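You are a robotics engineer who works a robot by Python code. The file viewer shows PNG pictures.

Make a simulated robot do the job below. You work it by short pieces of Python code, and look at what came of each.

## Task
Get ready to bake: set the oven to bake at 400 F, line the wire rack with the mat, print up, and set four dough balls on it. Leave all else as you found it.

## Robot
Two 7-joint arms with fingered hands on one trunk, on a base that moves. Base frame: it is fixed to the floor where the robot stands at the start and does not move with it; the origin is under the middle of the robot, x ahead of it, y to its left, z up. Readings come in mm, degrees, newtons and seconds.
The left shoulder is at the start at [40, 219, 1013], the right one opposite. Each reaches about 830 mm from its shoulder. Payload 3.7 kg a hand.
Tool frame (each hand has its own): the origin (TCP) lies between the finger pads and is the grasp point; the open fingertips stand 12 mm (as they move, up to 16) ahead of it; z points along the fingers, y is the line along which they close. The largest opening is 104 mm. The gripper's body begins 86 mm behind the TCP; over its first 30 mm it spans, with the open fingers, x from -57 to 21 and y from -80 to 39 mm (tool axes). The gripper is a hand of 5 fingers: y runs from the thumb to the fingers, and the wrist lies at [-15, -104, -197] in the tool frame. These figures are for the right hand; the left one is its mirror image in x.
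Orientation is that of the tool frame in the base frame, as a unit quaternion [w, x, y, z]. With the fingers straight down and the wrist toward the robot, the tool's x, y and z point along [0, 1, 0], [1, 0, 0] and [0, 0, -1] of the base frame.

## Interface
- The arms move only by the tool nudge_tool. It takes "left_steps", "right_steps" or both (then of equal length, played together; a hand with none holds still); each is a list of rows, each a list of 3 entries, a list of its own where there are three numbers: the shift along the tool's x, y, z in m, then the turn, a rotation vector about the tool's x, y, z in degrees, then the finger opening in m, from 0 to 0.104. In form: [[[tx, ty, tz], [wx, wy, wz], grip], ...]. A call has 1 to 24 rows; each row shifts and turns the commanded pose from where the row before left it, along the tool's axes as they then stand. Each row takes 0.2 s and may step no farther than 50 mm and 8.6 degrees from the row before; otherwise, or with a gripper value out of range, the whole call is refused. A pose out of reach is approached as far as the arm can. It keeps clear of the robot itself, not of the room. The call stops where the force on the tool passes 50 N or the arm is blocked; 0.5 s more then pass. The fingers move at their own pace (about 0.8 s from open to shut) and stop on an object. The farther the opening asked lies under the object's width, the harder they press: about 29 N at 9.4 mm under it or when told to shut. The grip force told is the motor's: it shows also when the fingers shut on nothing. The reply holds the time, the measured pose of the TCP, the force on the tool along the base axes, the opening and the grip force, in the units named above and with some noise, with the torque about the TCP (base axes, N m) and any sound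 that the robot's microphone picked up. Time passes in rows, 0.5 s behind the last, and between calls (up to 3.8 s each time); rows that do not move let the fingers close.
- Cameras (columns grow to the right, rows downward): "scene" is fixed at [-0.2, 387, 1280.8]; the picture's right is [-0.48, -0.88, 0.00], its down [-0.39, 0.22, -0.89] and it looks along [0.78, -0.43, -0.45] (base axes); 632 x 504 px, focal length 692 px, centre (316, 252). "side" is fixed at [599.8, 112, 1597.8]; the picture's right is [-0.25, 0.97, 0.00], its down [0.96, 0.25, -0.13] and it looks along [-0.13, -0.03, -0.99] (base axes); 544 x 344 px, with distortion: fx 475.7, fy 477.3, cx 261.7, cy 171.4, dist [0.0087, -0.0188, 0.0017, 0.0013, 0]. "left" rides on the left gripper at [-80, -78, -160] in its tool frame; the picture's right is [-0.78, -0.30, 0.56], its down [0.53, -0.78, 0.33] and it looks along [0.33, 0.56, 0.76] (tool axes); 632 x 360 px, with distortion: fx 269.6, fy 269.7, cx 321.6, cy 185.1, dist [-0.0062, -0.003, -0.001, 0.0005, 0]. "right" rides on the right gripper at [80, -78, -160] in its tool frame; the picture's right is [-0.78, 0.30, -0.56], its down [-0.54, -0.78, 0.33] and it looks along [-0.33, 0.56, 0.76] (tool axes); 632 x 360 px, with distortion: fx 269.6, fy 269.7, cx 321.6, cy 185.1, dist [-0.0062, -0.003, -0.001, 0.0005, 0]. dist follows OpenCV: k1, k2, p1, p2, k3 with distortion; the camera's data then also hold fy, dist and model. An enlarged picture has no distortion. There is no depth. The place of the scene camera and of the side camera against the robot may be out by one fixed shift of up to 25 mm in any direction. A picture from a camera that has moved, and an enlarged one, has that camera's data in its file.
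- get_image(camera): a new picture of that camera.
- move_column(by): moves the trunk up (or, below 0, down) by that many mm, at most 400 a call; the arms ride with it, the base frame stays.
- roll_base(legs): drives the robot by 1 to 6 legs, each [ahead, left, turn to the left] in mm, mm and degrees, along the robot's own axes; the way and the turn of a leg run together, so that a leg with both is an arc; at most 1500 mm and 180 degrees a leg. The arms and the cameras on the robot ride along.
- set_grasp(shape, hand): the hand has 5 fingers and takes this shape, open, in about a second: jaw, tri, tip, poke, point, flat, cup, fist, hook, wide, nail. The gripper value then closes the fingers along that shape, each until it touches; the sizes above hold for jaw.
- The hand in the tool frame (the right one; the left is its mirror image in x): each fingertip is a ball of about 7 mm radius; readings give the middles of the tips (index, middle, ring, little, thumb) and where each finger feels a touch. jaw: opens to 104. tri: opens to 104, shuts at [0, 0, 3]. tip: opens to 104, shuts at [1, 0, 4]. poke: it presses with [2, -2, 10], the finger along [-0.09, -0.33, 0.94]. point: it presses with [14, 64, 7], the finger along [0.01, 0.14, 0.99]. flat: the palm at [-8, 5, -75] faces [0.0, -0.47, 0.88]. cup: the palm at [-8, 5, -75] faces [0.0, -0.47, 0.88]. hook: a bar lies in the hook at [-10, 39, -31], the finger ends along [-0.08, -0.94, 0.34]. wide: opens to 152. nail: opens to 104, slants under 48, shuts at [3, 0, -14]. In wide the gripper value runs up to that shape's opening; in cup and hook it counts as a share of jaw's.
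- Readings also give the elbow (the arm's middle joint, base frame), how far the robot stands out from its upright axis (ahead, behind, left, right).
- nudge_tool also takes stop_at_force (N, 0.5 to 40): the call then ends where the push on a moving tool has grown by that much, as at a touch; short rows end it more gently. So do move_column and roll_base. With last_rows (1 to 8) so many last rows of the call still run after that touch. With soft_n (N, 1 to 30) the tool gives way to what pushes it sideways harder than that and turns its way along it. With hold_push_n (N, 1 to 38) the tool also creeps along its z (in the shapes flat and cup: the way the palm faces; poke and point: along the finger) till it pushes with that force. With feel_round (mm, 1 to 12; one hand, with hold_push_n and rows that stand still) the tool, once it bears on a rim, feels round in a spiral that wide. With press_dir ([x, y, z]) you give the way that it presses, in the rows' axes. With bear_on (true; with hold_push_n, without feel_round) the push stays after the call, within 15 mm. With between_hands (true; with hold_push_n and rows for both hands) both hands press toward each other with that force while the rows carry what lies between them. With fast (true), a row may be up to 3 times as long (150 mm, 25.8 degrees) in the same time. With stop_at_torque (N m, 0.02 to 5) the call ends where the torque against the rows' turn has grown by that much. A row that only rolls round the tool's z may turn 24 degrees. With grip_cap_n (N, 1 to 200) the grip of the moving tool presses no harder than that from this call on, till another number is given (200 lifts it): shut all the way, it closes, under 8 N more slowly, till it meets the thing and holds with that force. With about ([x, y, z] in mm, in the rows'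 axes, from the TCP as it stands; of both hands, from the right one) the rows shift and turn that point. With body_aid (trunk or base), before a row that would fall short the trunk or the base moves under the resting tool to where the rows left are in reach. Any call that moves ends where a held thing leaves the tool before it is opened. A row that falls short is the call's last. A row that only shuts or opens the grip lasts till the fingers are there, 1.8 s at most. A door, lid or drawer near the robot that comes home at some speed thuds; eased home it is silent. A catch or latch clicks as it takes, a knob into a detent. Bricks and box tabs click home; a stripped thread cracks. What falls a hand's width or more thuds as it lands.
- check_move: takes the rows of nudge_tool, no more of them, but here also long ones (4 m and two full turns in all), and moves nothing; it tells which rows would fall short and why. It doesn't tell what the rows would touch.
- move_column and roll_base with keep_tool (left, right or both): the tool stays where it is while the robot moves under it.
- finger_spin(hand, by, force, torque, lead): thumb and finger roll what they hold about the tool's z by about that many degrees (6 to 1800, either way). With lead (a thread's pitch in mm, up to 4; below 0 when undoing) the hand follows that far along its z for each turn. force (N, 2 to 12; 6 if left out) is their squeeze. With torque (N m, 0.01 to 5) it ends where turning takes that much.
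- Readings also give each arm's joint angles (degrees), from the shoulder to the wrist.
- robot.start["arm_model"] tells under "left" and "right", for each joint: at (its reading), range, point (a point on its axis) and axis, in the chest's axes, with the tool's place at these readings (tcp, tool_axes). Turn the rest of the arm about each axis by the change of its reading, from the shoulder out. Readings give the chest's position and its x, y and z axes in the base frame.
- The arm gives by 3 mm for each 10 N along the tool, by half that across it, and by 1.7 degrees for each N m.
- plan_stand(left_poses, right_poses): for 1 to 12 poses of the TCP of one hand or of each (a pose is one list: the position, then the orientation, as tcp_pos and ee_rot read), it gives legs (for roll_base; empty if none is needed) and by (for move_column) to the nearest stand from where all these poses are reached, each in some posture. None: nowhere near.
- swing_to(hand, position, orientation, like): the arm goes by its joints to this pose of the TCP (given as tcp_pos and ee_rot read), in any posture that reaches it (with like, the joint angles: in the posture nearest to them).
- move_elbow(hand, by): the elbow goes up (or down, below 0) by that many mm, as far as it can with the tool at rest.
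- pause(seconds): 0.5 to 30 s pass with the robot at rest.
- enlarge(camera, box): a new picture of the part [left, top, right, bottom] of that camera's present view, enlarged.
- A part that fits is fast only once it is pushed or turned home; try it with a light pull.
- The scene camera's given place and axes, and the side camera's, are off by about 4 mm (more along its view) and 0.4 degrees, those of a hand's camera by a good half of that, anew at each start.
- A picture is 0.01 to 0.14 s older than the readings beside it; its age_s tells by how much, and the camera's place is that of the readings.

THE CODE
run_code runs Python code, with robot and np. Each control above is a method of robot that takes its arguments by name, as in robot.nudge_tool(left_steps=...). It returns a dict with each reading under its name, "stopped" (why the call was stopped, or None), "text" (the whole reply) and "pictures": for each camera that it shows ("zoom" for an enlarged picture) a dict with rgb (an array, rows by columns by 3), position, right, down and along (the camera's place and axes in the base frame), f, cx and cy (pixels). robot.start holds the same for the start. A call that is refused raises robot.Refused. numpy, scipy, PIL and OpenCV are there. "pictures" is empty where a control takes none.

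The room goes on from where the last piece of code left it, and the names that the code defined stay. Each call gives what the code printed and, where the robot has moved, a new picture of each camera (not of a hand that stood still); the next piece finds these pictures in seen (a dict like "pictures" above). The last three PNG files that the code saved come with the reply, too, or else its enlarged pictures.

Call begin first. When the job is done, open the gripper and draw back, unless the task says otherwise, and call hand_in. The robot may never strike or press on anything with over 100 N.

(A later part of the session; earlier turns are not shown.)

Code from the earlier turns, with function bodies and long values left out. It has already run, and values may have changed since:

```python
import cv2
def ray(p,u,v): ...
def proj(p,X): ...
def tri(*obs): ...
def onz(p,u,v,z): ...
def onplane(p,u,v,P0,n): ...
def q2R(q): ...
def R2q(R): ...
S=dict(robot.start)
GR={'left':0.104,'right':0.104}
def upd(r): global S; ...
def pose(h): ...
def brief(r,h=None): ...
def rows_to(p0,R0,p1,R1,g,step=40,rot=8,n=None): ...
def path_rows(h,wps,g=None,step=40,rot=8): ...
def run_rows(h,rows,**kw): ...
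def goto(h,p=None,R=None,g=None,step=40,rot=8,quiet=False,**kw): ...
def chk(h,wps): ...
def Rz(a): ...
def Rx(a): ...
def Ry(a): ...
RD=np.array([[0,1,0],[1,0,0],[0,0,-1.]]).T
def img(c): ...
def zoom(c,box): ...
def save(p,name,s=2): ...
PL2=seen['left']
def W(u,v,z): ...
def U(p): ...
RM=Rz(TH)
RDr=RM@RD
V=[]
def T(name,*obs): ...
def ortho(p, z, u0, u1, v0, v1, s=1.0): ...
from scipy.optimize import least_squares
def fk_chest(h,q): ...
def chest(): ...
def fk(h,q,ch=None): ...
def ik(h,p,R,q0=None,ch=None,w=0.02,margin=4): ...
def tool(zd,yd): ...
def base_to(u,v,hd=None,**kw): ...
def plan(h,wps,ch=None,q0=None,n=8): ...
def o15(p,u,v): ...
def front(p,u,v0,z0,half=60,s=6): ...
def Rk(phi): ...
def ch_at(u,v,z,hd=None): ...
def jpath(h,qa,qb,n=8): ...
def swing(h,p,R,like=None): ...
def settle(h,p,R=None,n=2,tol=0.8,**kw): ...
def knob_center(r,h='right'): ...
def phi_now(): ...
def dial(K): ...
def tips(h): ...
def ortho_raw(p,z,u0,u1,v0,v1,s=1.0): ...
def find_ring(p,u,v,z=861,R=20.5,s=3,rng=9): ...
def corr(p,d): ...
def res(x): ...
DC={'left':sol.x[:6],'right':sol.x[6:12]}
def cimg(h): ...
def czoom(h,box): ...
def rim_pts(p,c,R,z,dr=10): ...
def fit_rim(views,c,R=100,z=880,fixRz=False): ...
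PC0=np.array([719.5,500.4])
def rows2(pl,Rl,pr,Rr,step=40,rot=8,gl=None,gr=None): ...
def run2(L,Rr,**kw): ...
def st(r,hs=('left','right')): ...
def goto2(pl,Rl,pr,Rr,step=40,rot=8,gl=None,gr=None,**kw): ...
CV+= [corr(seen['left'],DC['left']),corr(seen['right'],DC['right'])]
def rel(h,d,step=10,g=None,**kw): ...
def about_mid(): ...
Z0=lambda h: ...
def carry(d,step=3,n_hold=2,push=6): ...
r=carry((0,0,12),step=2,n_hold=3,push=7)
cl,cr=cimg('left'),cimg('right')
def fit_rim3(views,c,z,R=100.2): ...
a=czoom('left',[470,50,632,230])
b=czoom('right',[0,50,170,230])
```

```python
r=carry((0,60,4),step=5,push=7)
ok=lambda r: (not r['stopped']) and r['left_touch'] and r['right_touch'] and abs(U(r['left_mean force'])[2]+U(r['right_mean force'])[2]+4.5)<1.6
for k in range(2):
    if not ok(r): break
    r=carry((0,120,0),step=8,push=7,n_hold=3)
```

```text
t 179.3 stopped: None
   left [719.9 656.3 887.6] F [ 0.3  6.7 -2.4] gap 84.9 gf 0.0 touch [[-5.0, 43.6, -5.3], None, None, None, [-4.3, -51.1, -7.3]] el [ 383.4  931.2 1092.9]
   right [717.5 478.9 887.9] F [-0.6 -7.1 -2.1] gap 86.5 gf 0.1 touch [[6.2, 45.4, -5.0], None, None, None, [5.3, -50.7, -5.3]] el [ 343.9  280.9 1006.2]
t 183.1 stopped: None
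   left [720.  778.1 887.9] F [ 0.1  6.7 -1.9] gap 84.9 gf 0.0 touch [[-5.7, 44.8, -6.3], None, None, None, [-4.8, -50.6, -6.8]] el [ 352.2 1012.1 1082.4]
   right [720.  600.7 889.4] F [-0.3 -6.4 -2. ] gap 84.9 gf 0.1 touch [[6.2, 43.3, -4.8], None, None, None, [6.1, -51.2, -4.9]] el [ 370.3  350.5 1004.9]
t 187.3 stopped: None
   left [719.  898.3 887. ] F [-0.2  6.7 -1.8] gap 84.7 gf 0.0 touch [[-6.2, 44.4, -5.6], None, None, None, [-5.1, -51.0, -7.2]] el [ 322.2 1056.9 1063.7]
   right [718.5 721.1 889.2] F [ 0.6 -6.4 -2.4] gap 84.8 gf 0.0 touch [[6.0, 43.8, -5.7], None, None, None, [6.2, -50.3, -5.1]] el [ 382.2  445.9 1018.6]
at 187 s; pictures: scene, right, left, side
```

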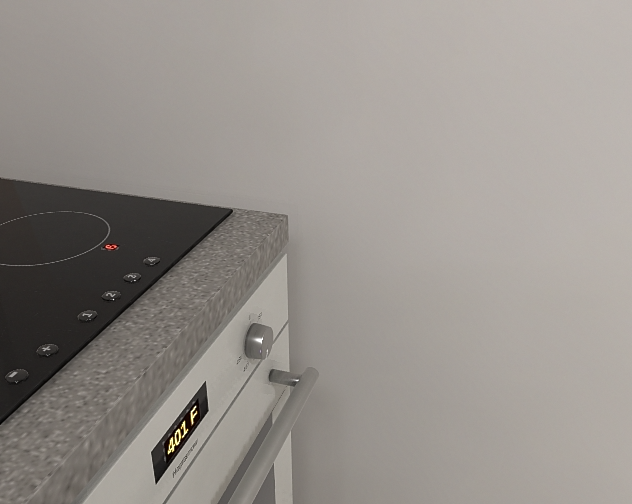

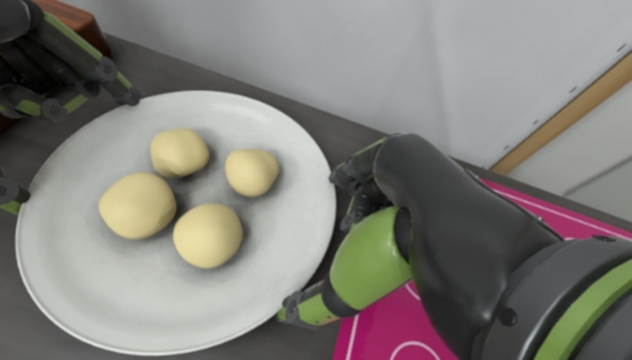

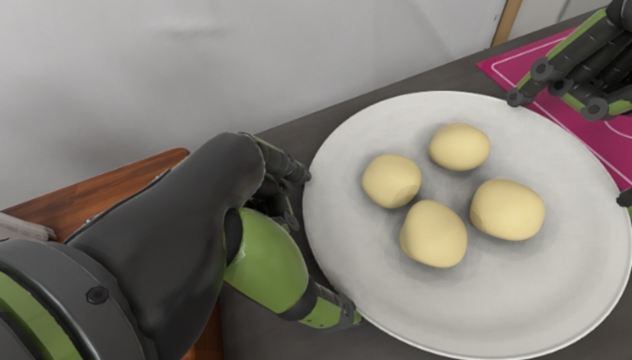

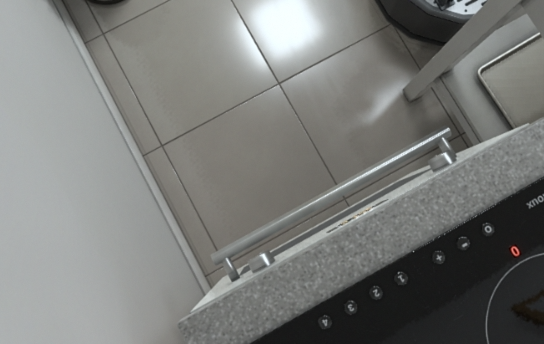

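```python
r=carry((0,-8,-10),step=2,push=7,n_hold=3)
for k in range(3):
    w=U(r['left_mean force'])[2]+U(r['right_mean force'])[2]
    if w>-0.8: break
    r=carry((0,0,-2.5),step=1.25,push=6,n_hold=4)
print(tips('left')[[0,4]],tips('right')[[0,4]])
```

```text
t 192.1 stopped: None
   left [720.1 891.7 876.3] F [-0.4  6.7 -2.1] gap 85.5 gf 0.0 touch [[-5.7, 43.2, -6.2], None, None, None, [-5.0, -51.0, -7.0]] el [ 325.7 1056.  1061.5]
   right [719.3 713.8 879.4] F [ 0.1 -6.7 -2. ] gap 84.4 gf 0.1 touch [[6.2, 43.4, -5.0], None, None, None, [6.8, -50.2, -5.1]] el [ 381.   439.5 1011.9]
t 193.8 stopped: None
   left [719.3 891.3 876.1] F [-0.2  6.4 -2.1] gap 85.5 gf 0.1 touch [[-6.3, 43.5, -5.6], None, None, None, [-4.4, -50.7, -6.8]] el [ 329.2 1055.  1058.5]
   right [718.  712.7 877.3] F [ 0.1 -6.1 -2.4] gap 84.1 gf 0.1 touch [[6.4, 44.5, -4.5], None, None, None, [6.0, -49.9, -4.9]] el [ 378.8  437.9 1011.8]
t 195.2 stopped: None
   left [720.1 891.4 871.2] F [ 0.1  5.7 -2.4] gap 85.5 gf 0.1 touch [[-6.2, 44.5, -5.8], None, None, None, [-4.8, -51.4, -7.0]] el [ 325.8 1052.4 1057.3]
   right [718.4 713.3 873.8] F [-0.2 -5.6 -2.6] gap 85.1 gf 0.1 touch [[5.9, 45.5, -5.4], None, None, None, [6.1, -49.6, -5.0]] el [ 379.1  438.7 1007.4]
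t 196.7 stopped: None
   left [719.8 891.4 870.7] F [ 0.1  6.  -0.8] gap 85.5 gf 0.0 touch [[-6.5, 44.3, -7.2], None, None, None, [-5.2, -50.3, -7.5]] el [ 325.7 1055.1 1055.9]
   right [718.4 713.4 872.2] F [-0.1 -6.4 -1.2] gap 85.1 gf 0.0 touch [[6.3, 44.1, -5.8], None, None, None, [6.0, -49.4, -5.4]] el [ 380.4  439.2 1010.2]
[[767.4 889.6 866.7]
 [666.2 890.3 868.9]] [[764.4 715.8 867.6]
 [665.1 713.9 870.7]]
at 197 s; pictures: scene, right, left, side
```

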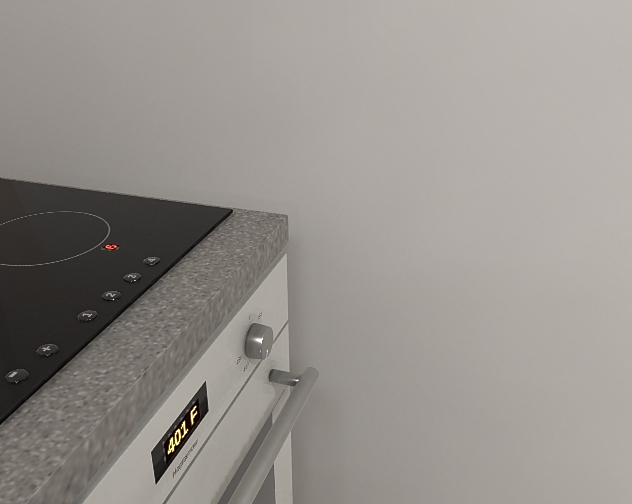

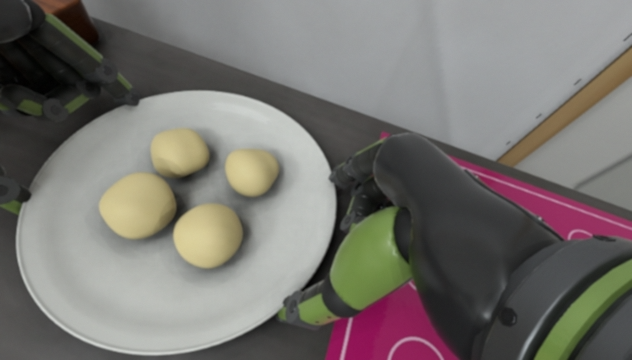

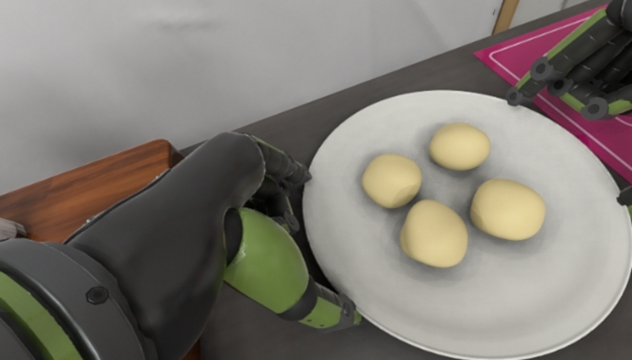

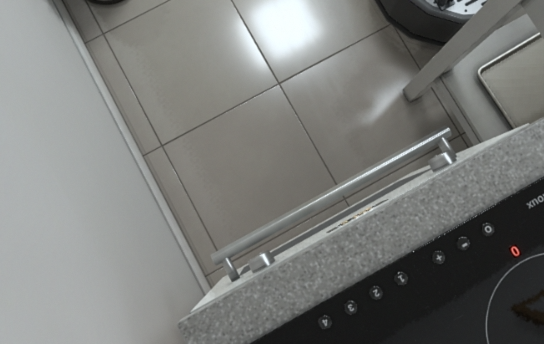

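```python
def rel2(dl,dr,step=10,**kw):
    return goto2(pose('left')[0]+W(*dl),None,pose('right')[0]+W(*dr),None,step=step,**kw)
r=rel2((0,14,1),(0,-16,1),step=2)
r=rel2((0,4,30),(0,-8,30),step=6)
r=goto2(W(620,860,1030),RDr,W(600,430,1030),RDr)
cl,cr=cimg('left'),cimg('right')
save(np.hstack([ortho(cl,861,450,900,550,1050,1.4),ortho(cr,861,450,900,280,780,1.4)]),'a.png',1)
```

```text
t 201.5 stopped: None
   left [720.2 902.1 874.2] F [ 0.6 -0.4 -0.2] gap 95.7 gf 0.0 touch None el [ 325.7 1058.5 1055.3]
   right [717.7 699.6 875.6] F [ 0.1 -0.4  0.8] gap 96.0 gf 0.1 touch None el [ 379.   426.1 1006.1]
t 203.9 stopped: None
   left [719.9 905.2 903.3] F [-0.5  0.1 -0.8] gap 95.7 gf 0.1 touch None el [ 324.3 1059.4 1068. ]
   right [719.1 689.9 904.6] F [0.6 0.2 0.2] gap 96.0 gf 0.0 touch None el [ 384.3  417.6 1020.3]
t 206.0 stopped: None
   left [ 620.6  859.9 1031.4] F [-0.6 -0.4 -0.1] gap 95.7 gf 0.1 touch None el [ 299.2 1065.2 1167. ]
   right [ 600.7  432.2 1028.9] F [-0.4  0.4  0.6] gap 96.0 gf 0.0 touch None el [ 320.8  232.3 1077.2]
at 206 s; pictures: scene, right, left, side, a.png
```

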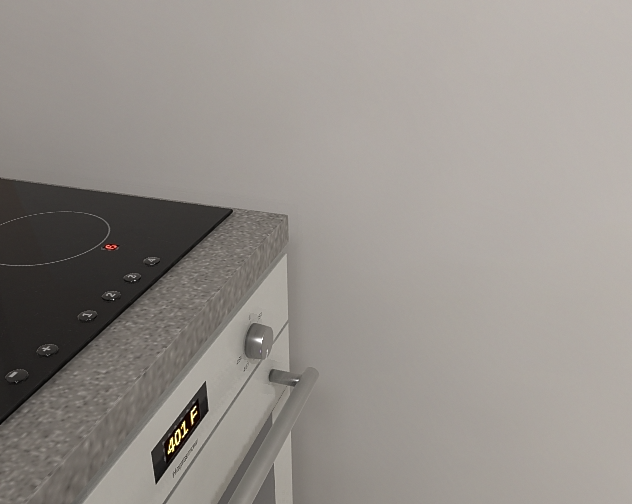

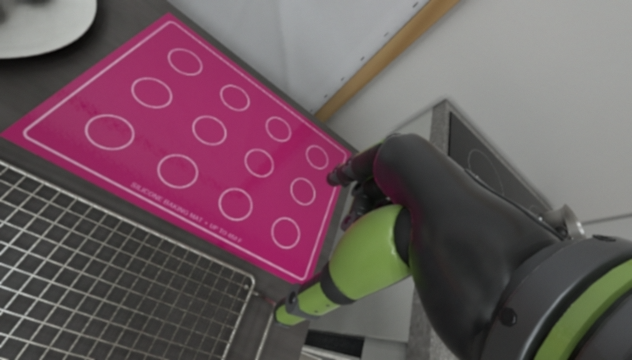

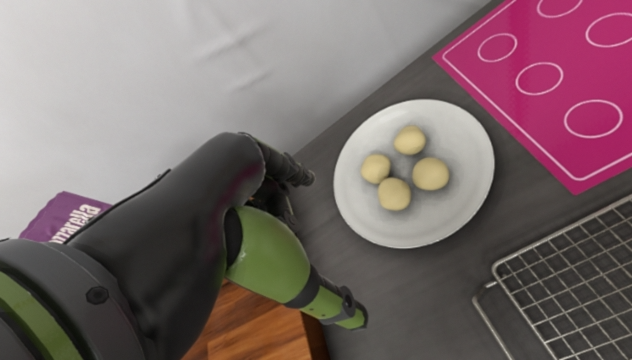

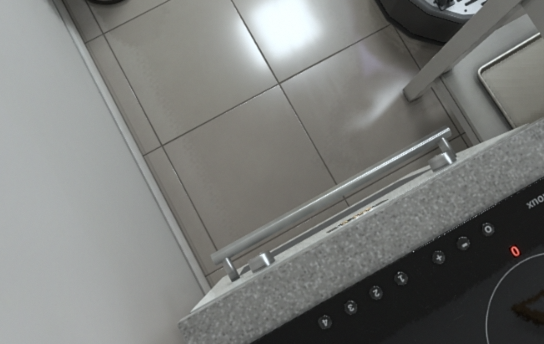

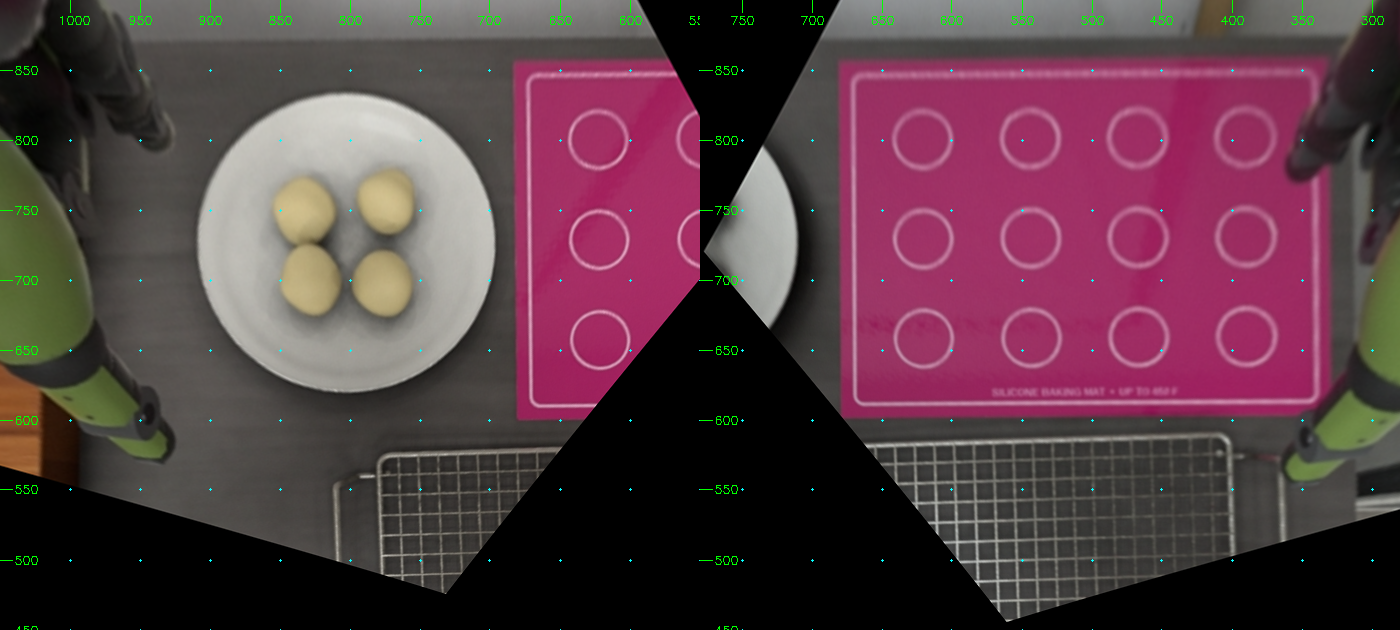

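```python
RK=[corr(V[1],DC['left']),corr(V[2],DC['left']),CV[2],CV[8],cr,cl]
def hp(o):
    g=o.astype(np.float32).mean(2);return g-cv2.GaussianBlur(g,(0,0),4)
for z in np.arange(868,890,2.):
    a=hp(ortho_raw(RK[0],z,420,560,430,600,1.5)[0]);b=hp(ortho_raw(RK[3],z,420,560,430,600,1.5)[0])
    c=hp(ortho_raw(RK[2],z,460,560,660,760,1.5)[0]);d=hp(ortho_raw(RK[3],z,460,560,660,760,1.5)[0])
    print(z,round(np.corrcoef(a.ravel(),b.ravel())[0,1],2),round(np.corrcoef(c.ravel(),d.ravel())[0,1],2))
save(np.hstack([ortho(RK[0],878,270,620,350,850,1.6),ortho(RK[2],878,270,620,350,850,1.6)]),'a.png',1)
save(np.hstack([ortho(RK[3],878,270,620,350,850,1.6),ortho(corr(PL2,DC['left']),878,270,620,350,850,1.6)]),'b.png',1)
```

```text
868.0 0.52 0.14
870.0 0.58 0.31
872.0 0.64 0.36
874.0 0.68 0.26
876.0 0.72 0.08
878.0 0.75 0.12
880.0 0.77 0.51
882.0 0.77 0.59
884.0 0.76 0.19
886.0 0.73 0.06
888.0 0.68 0.25
at 206 s; pictures: a.png, b.png
```

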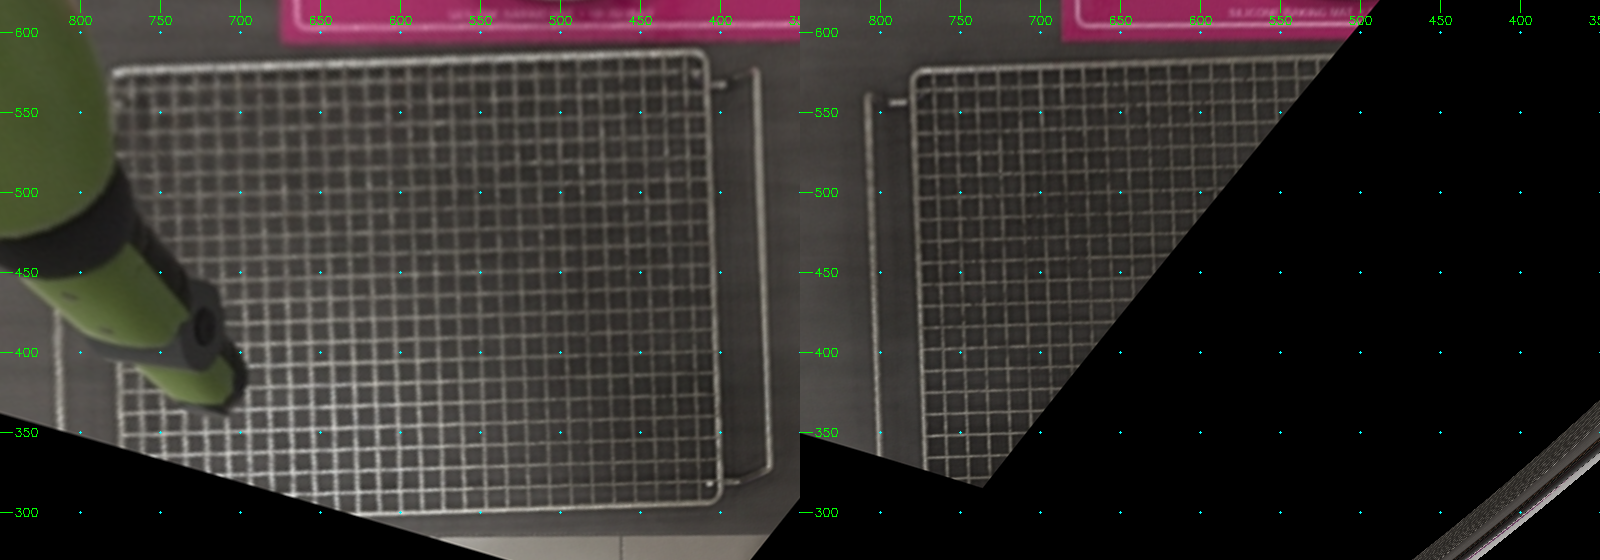

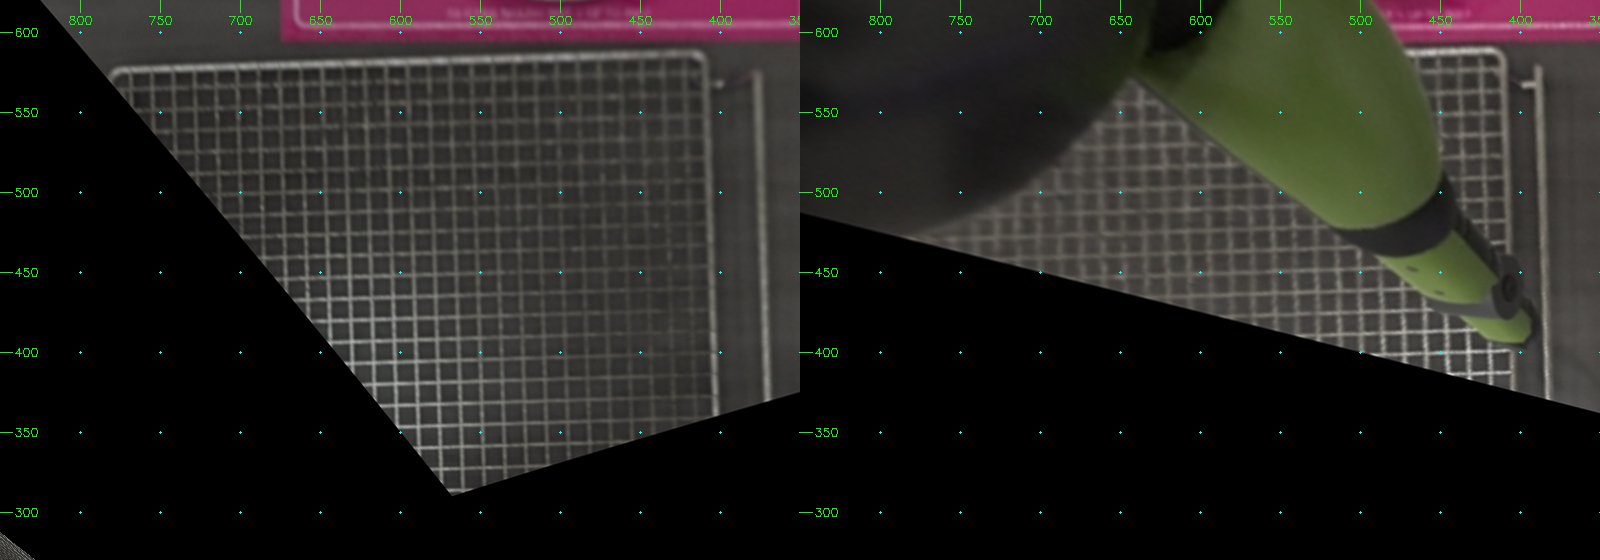

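```python
r=base_to(-30,560)
r=upd(robot.move_column(by=30));print(U(r['chest position']))
for h in('left','right'):
    r=upd(robot.set_grasp(shape='tri',hand=h));GR[h]=0.104
r=goto2(W(655,637,930),RDr,W(655,375,930),RDr,gl=0.07,gr=0.07)
for h,v in(('left',637),('right',375)):
    print(chk(h,[(W(655,v,868),None),(W(690,v,960),None),(W(640,v,1070),None),(W(560,v+84,1070),None),(W(450,v+84,980),None),(W(350,v+84,890),None)]).split('\n')[0])
    print(S[h+'_fingertips'])
```

```text
base [-26.7 564.6   0. ] 42.8 None
[ -24.5  563.8 1102.6]
t 213.0 stopped: None
   left [654.5 636.9 929.2] F [-1.   0.1 -0.2] gap 70.4 gf 0.0 touch None el [ 319.6  845.3 1137.4]
   right [654.5 375.3 928.3] F [-0.8 -0.2  0.5] gap 71.1 gf 0.0 touch None el [ 299.6  218.1 1061.7]
every row is in reach
[[-8.8, 41.8, 4.9], [9.0, 42.6, 4.0], [25.2, -7.0, -55.6], [36.2, -8.2, -61.7], [-0.3, -43.2, 3.1]]
every row is in reach
[[8.5, 41.7, 4.5], [-9.1, 41.3, 3.5], [-25.1, -6.5, -55.0], [-36.0, -8.6, -62.5], [0.6, -43.3, 3.1]]
at 213 s; pictures: scene, right, left, side
```

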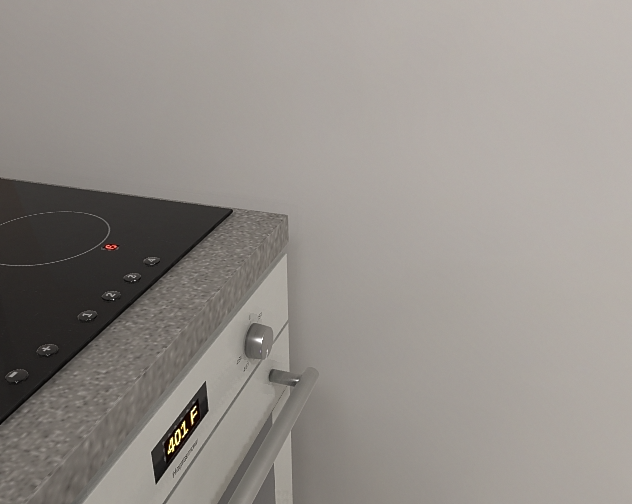

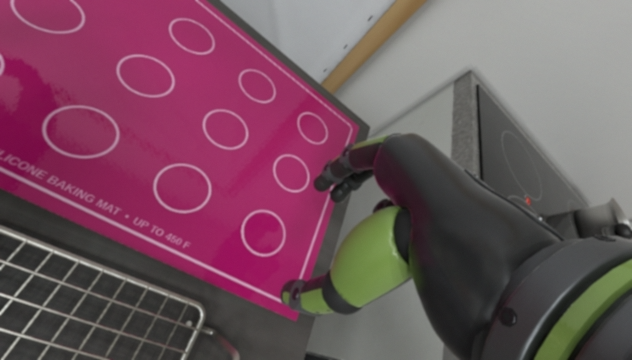

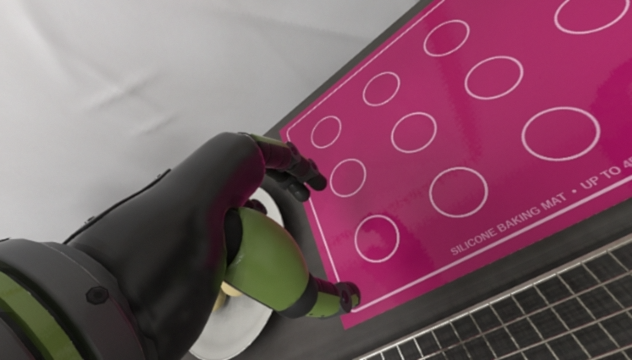

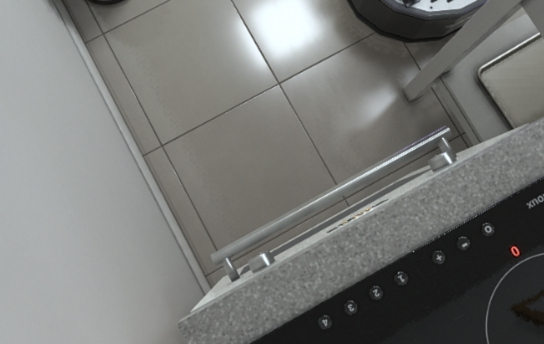

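```python
r=goto2(W(657,637,880),RDr,W(657,375,880),RDr,step=20)
for h in('left','right'):
    r=rel(h,(0,0,-15),step=1.5,stop_at_force=2);st(r,[h]);print(tips(h)[[0,1,4]])
G=lambda g:[[0,0,0],[0,0,0],g]
r=run2([G(0.07)]*4,[G(0.07)]*4,hold_push_n=4);st(r)
r=run2([G(0.06),G(0.05),G(0.04),G(0.04)],[G(0.06),G(0.05),G(0.04),G(0.04)],hold_push_n=4,grip_cap_n=15);st(r)
```

```text
t 214.2 stopped: None
   left [656.1 635.9 881.2] F [-0.3  0.3 -0.6] gap 70.4 gf 0.1 touch None el [ 326.9  839.3 1115.1]
   right [656.8 375.6 880.1] F [-0.2  0.1 -0.3] gap 71.1 gf 0.0 touch None el [ 295.   217.3 1038.6]
t 216.1 stopped: stopped in row 7 (left hand): the force on the tool changed by as much as was asked; the commanded pose now lies on the row's line, as far along as the tool got
   left [659.2 637.1 872.6] F [-0.2  0.8  2.4] gap 70.0 gf 0.0 touch None el [ 325.8  838.  1113.8]
[[701.  628.4 867.8]
 [701.6 645.4 868.6]
 [616.  636.7 869.4]]
t 218.2 stopped: stopped in row 8 (right hand): the force on the tool changed by as much as was asked; the commanded pose now lies on the row's line, as far along as the tool got
   right [657.5 375.9 873.4] F [-1.3 -0.4  1.9] gap 71.2 gf 0.1 touch None el [ 296.3  218.  1036.6]
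[[699.2 384.2 868.9]
 [699.8 367.7 869.5]
 [614.2 376.6 870.3]]
t 219.4 stopped: None
   left [657.9 636.3 872. ] F [-0.1  0.3  2.6] gap 69.3 gf 0.2 touch None el [ 326.2  838.1 1108.4]
   right [657.6 375.5 873.2] F [-0.5  0.1  2.9] gap 71.2 gf 0.2 touch None el [ 296.3  218.  1036.6]
t 220.7 stopped: stopped in row 1 (left hand): the held thing left the tool; the commanded pose is now the measured one
   left [658.5 635.9 872.3] F [ 0.2 -0.4  2.6] gap 59.7 gf 0.1 touch None el [ 326.4  837.4 1110.6]
   right [657.7 376.4 872.2] F [-0.1 -0.1  0.7] gap 34.9 gf 10.5 touch None el [ 296.3  218.  1036.6]
   ! stopped in row 1 (left hand): the held thing left the tool; the commanded pose is now the measured one
at 221 s; pictures: scene, right, left, side
```

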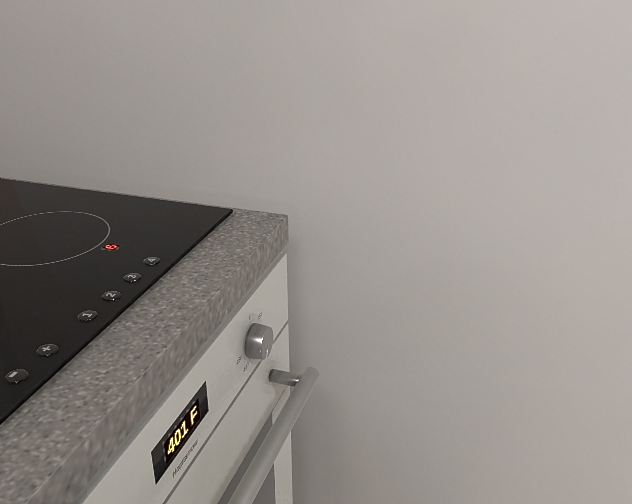

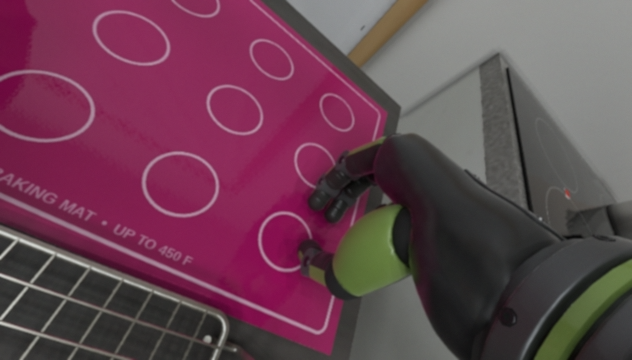

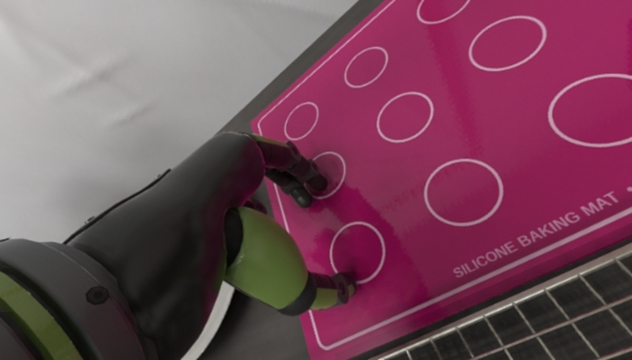

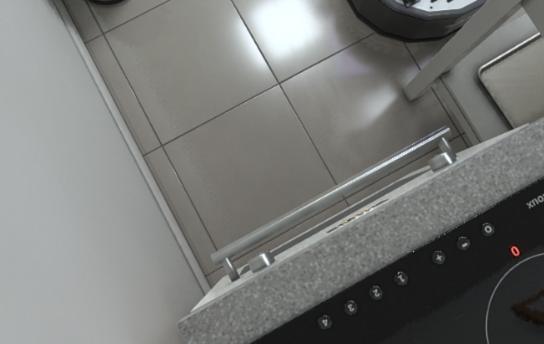

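```python
r=upd(robot.pause(seconds=0.5));st(r);print(tips('left')[[0,1,4]],tips('right')[[0,1,4]])
def look(z=861,box=(560,880,300,720),s=1.8,name='a.png'):
    global cl,cr
    cl,cr=cimg('left'),cimg('right');save(np.hstack([ortho(cl,z,*box,s),ortho(cr,z,*box,s)]),name,1)
look()
```

```text
t 222.1 stopped: None
   left [658.2 636.1 872.6] F [0.1 0.2 1.9] gap 59.1 gf 0.0 touch None el [ 326.4  837.4 1110.6]
   right [656.5 376.7 872.9] F [-0.5  0.1  1.6] gap 60.1 gf 0.0 touch None el [ 296.3  218.  1036.6]
[[695.1 627.7 869.4]
 [695.7 644.5 869.3]
 [621.7 637.1 869.5]] [[693.3 385.8 869.3]
 [695.4 368.2 868.8]
 [619.1 376.2 869.5]]
at 222 s; pictures: scene, right, side, a.png
```

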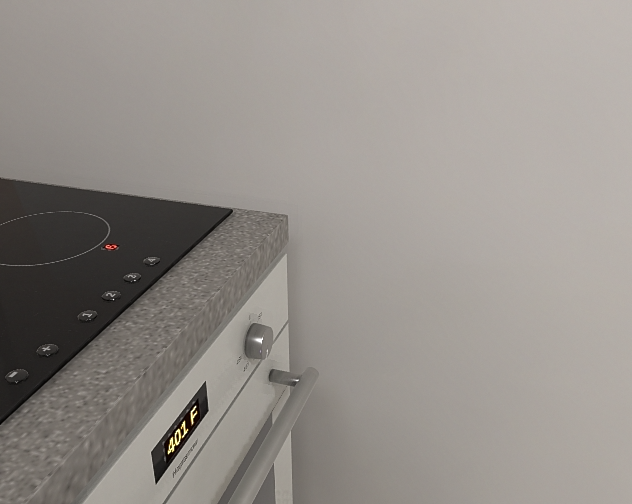

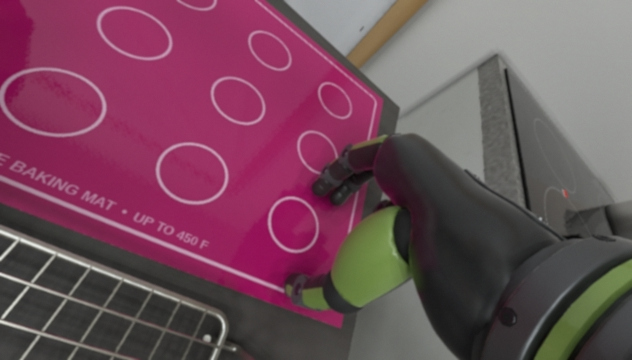

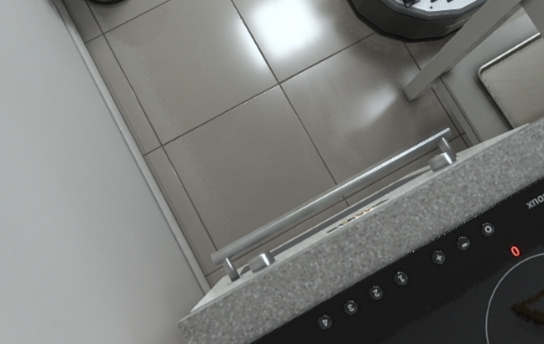

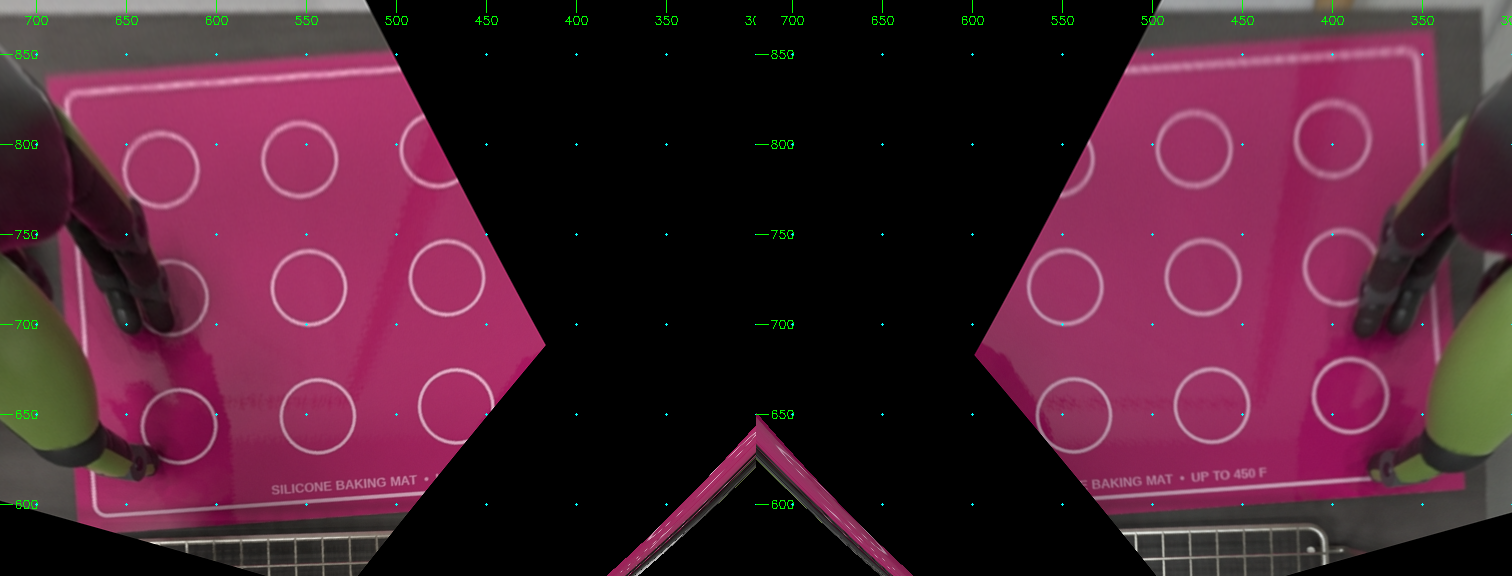

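```python
GR['left']=0.06;GR['right']=0.06
r=rel2((0,0,25),(0,0,12),step=8)
r=goto2(W(640,600,960),RM@Rz(-25)@RD,W(675,385,884),RM@Ry(-1.5)@RD,gl=0.07,gr=0.09,step=25)
print(tips('right')[[0,1,4]])
```

```text
t 223.4 stopped: None
   left [658.6 634.8 897.7] F [-0.6  0.  -0.5] gap 60.1 gf 0.1 touch None el [ 326.5  838.8 1126.6]
   right [656.5 375.3 883.7] F [-1.  -0.   0.3] gap 59.4 gf 0.1 touch None el [ 293.7  219.5 1040.3]
t 224.7 stopped: None
   left [640.2 601.1 960.4] F [ 0.  -0.6 -0.2] gap 69.1 gf 0.1 touch None el [ 322.4  846.4 1141. ]
   right [675.2 385.5 884.1] F [0.8 0.6 0.5] gap 88.7 gf 0.0 touch None el [ 302.6  236.1 1042.5]
[[726.6 394.1 881.2]
 [726.6 376.3 881.2]
 [621.9 385.5 879.3]]
at 225 s; pictures: scene, right, left, side
```

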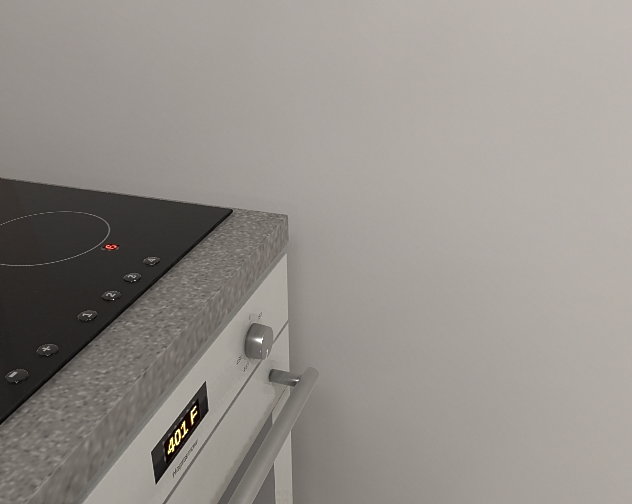

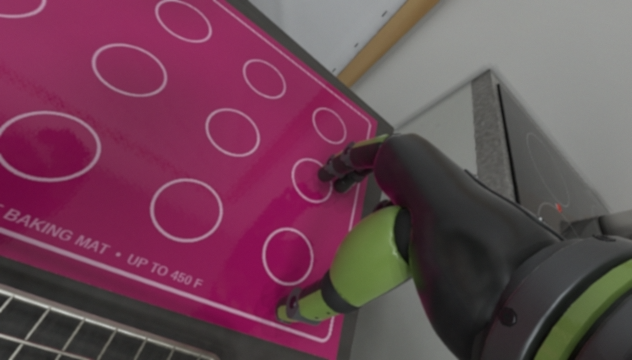

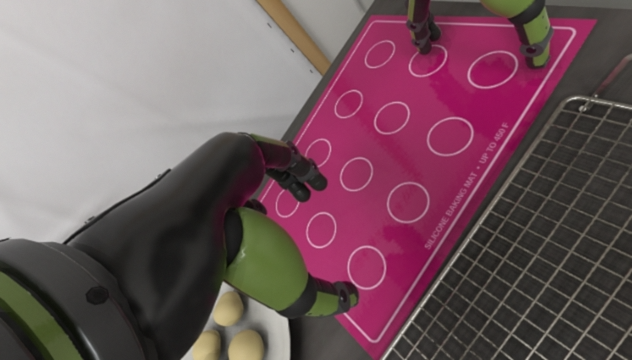

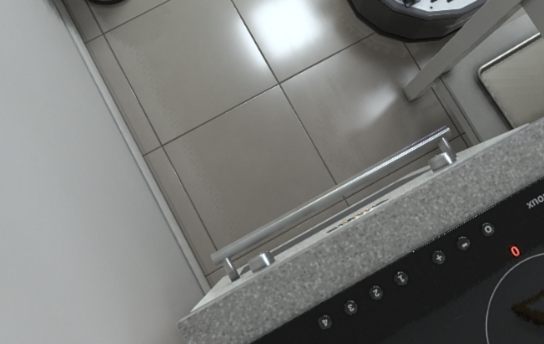

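```python
r=goto('right',W(678,385,880),RM@Ry(-0.7)@RD,quiet=True)
r=rel('right',(0,0,-15),step=1.5,stop_at_force=2);st(r,['right'])
r=run_rows('right',[G(0.09)]*8,hold_push_n=9);st(r,['right']);print(r['right_moment'],tips('right')[[0,1,4]])
r=run_rows('right',[G(0.0)]*4,hold_push_n=9,grip_cap_n=25);st(r,['right']);print(tips('right')[[0,1,4]])
Z=czoom('left',[360,0,620,150]);save(Z,'a.png',1.5)
```

```text
t 227.5 stopped: stopped in row 8 (right hand): the force on the tool changed by as much as was asked; the commanded pose now lies on the row's line, as far along as the tool got
   right [680.4 385.2 871.8] F [-0.1  0.4  2.8] gap 91.7 gf 0.0 touch None el [ 304.   241.  1040.9]
t 229.3 stopped: None
   right [679.3 384.6 872.4] F [0.4 0.3 7.3] gap 90.2 gf 0.0 touch None el [ 303.   245.3 1040.3]
[-0.24, 0.2, -0.02] [[730.6 393.1 869.1]
 [731.5 376.7 869. ]
 [625.9 385.1 868.4]]
t 230.6 stopped: None
   right [678.8 384.8 872.4] F [-0.5  0.2  9.3] gap 64.2 gf 0.0 touch None el [ 303.7  243.2 1036.6]
[[712.4 393.6 868.8]
 [719.1 377.1 869.3]
 [634.5 385.  870.2]]
at 231 s; pictures: scene, right, side, a.png
```

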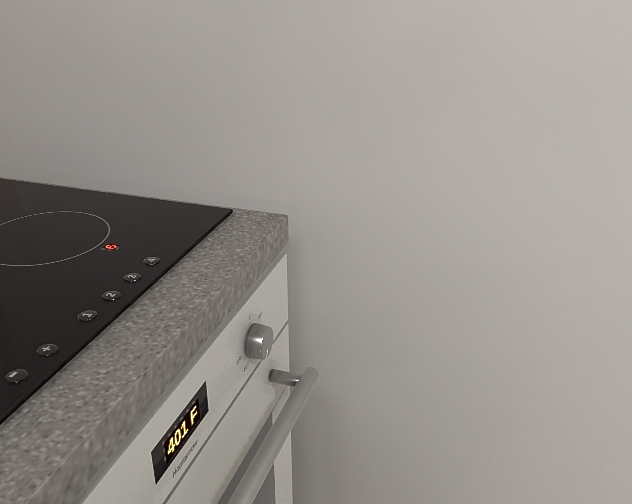

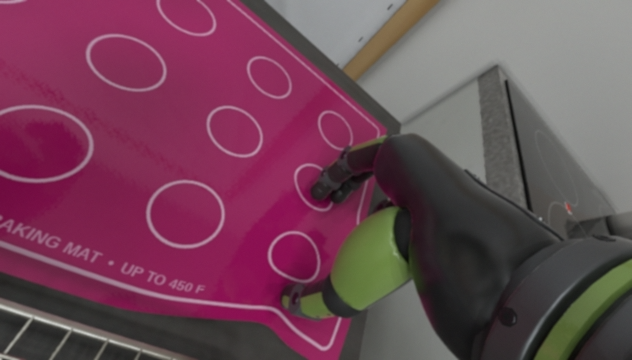

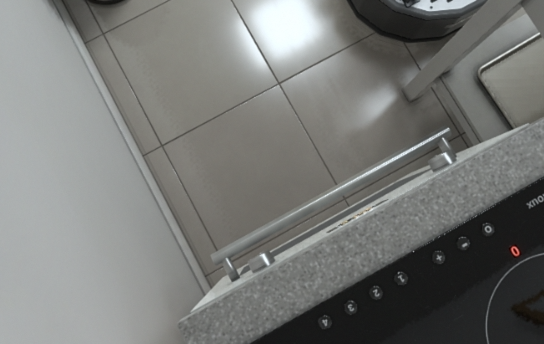

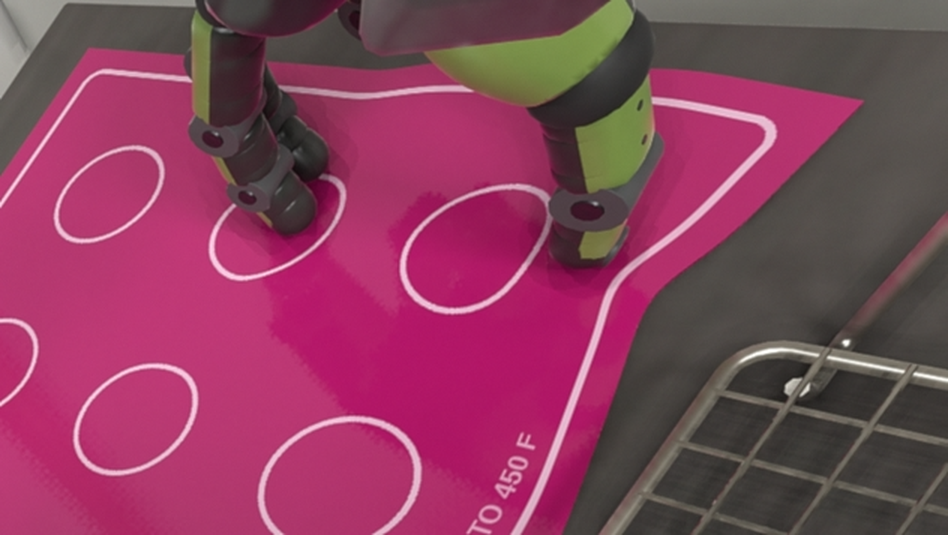

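```python
r=run_rows('right',[G(0.0)]*8,hold_push_n=8);st(r,['right']);print(tips('right')[[0,1,4]])
Z=czoom('left',[360,0,620,150]);save(Z,'a.png',1.5)
```

```text
t 236.0 stopped: None
   right [679.7 384.9 871. ] F [-0.4  0.1  8.4] gap 1.5 gf 25.1 touch None el [ 307.2  243.6 1037.2]
[[673.5 392.2 869.9]
 [671.1 374.5 870.8]
 [661.1 386.2 869.5]]
at 236 s; pictures: scene, right, side, a.png
```

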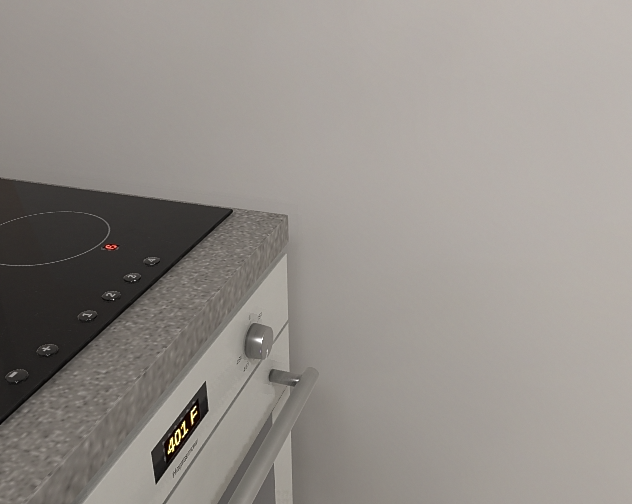

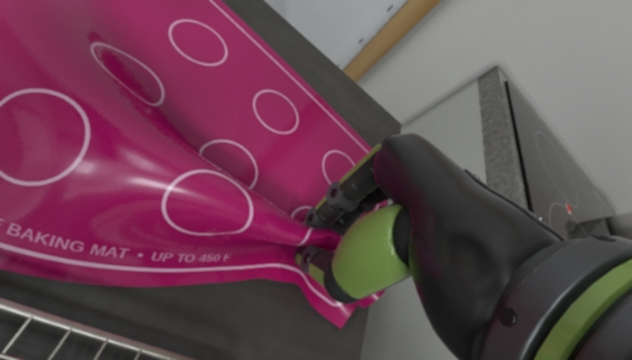

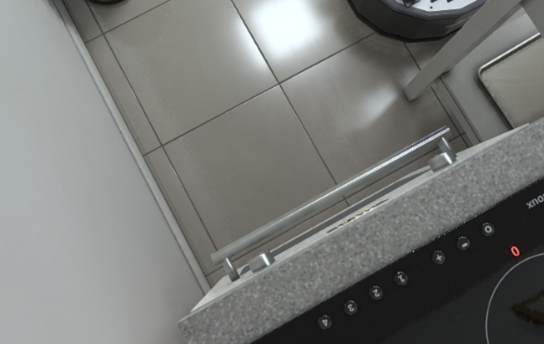

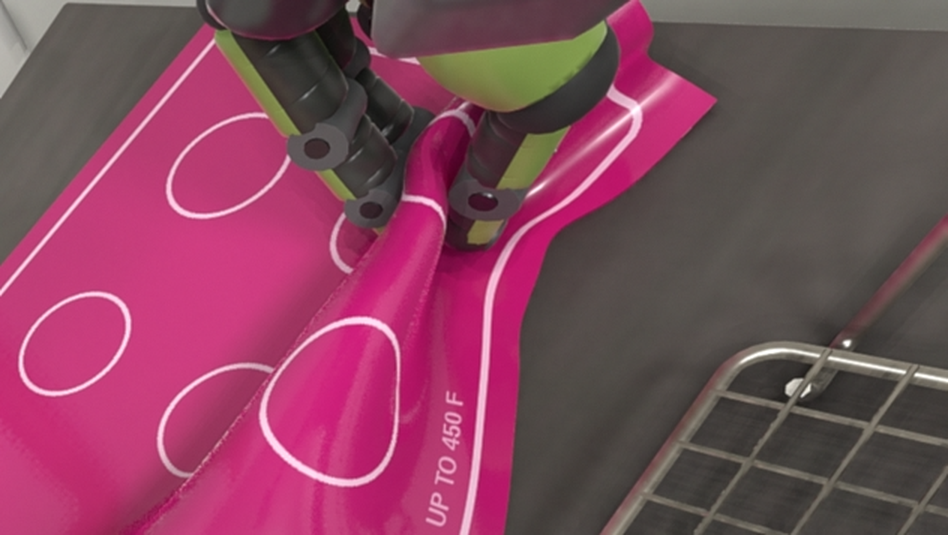

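```python
r=goto('left',W(660,690,1000),RM@Rz(-10)@RD,g=0.09,quiet=True)
look(box=(540,880,300,720))
```

```text
at 237 s; pictures: scene, left, side, a.png
```

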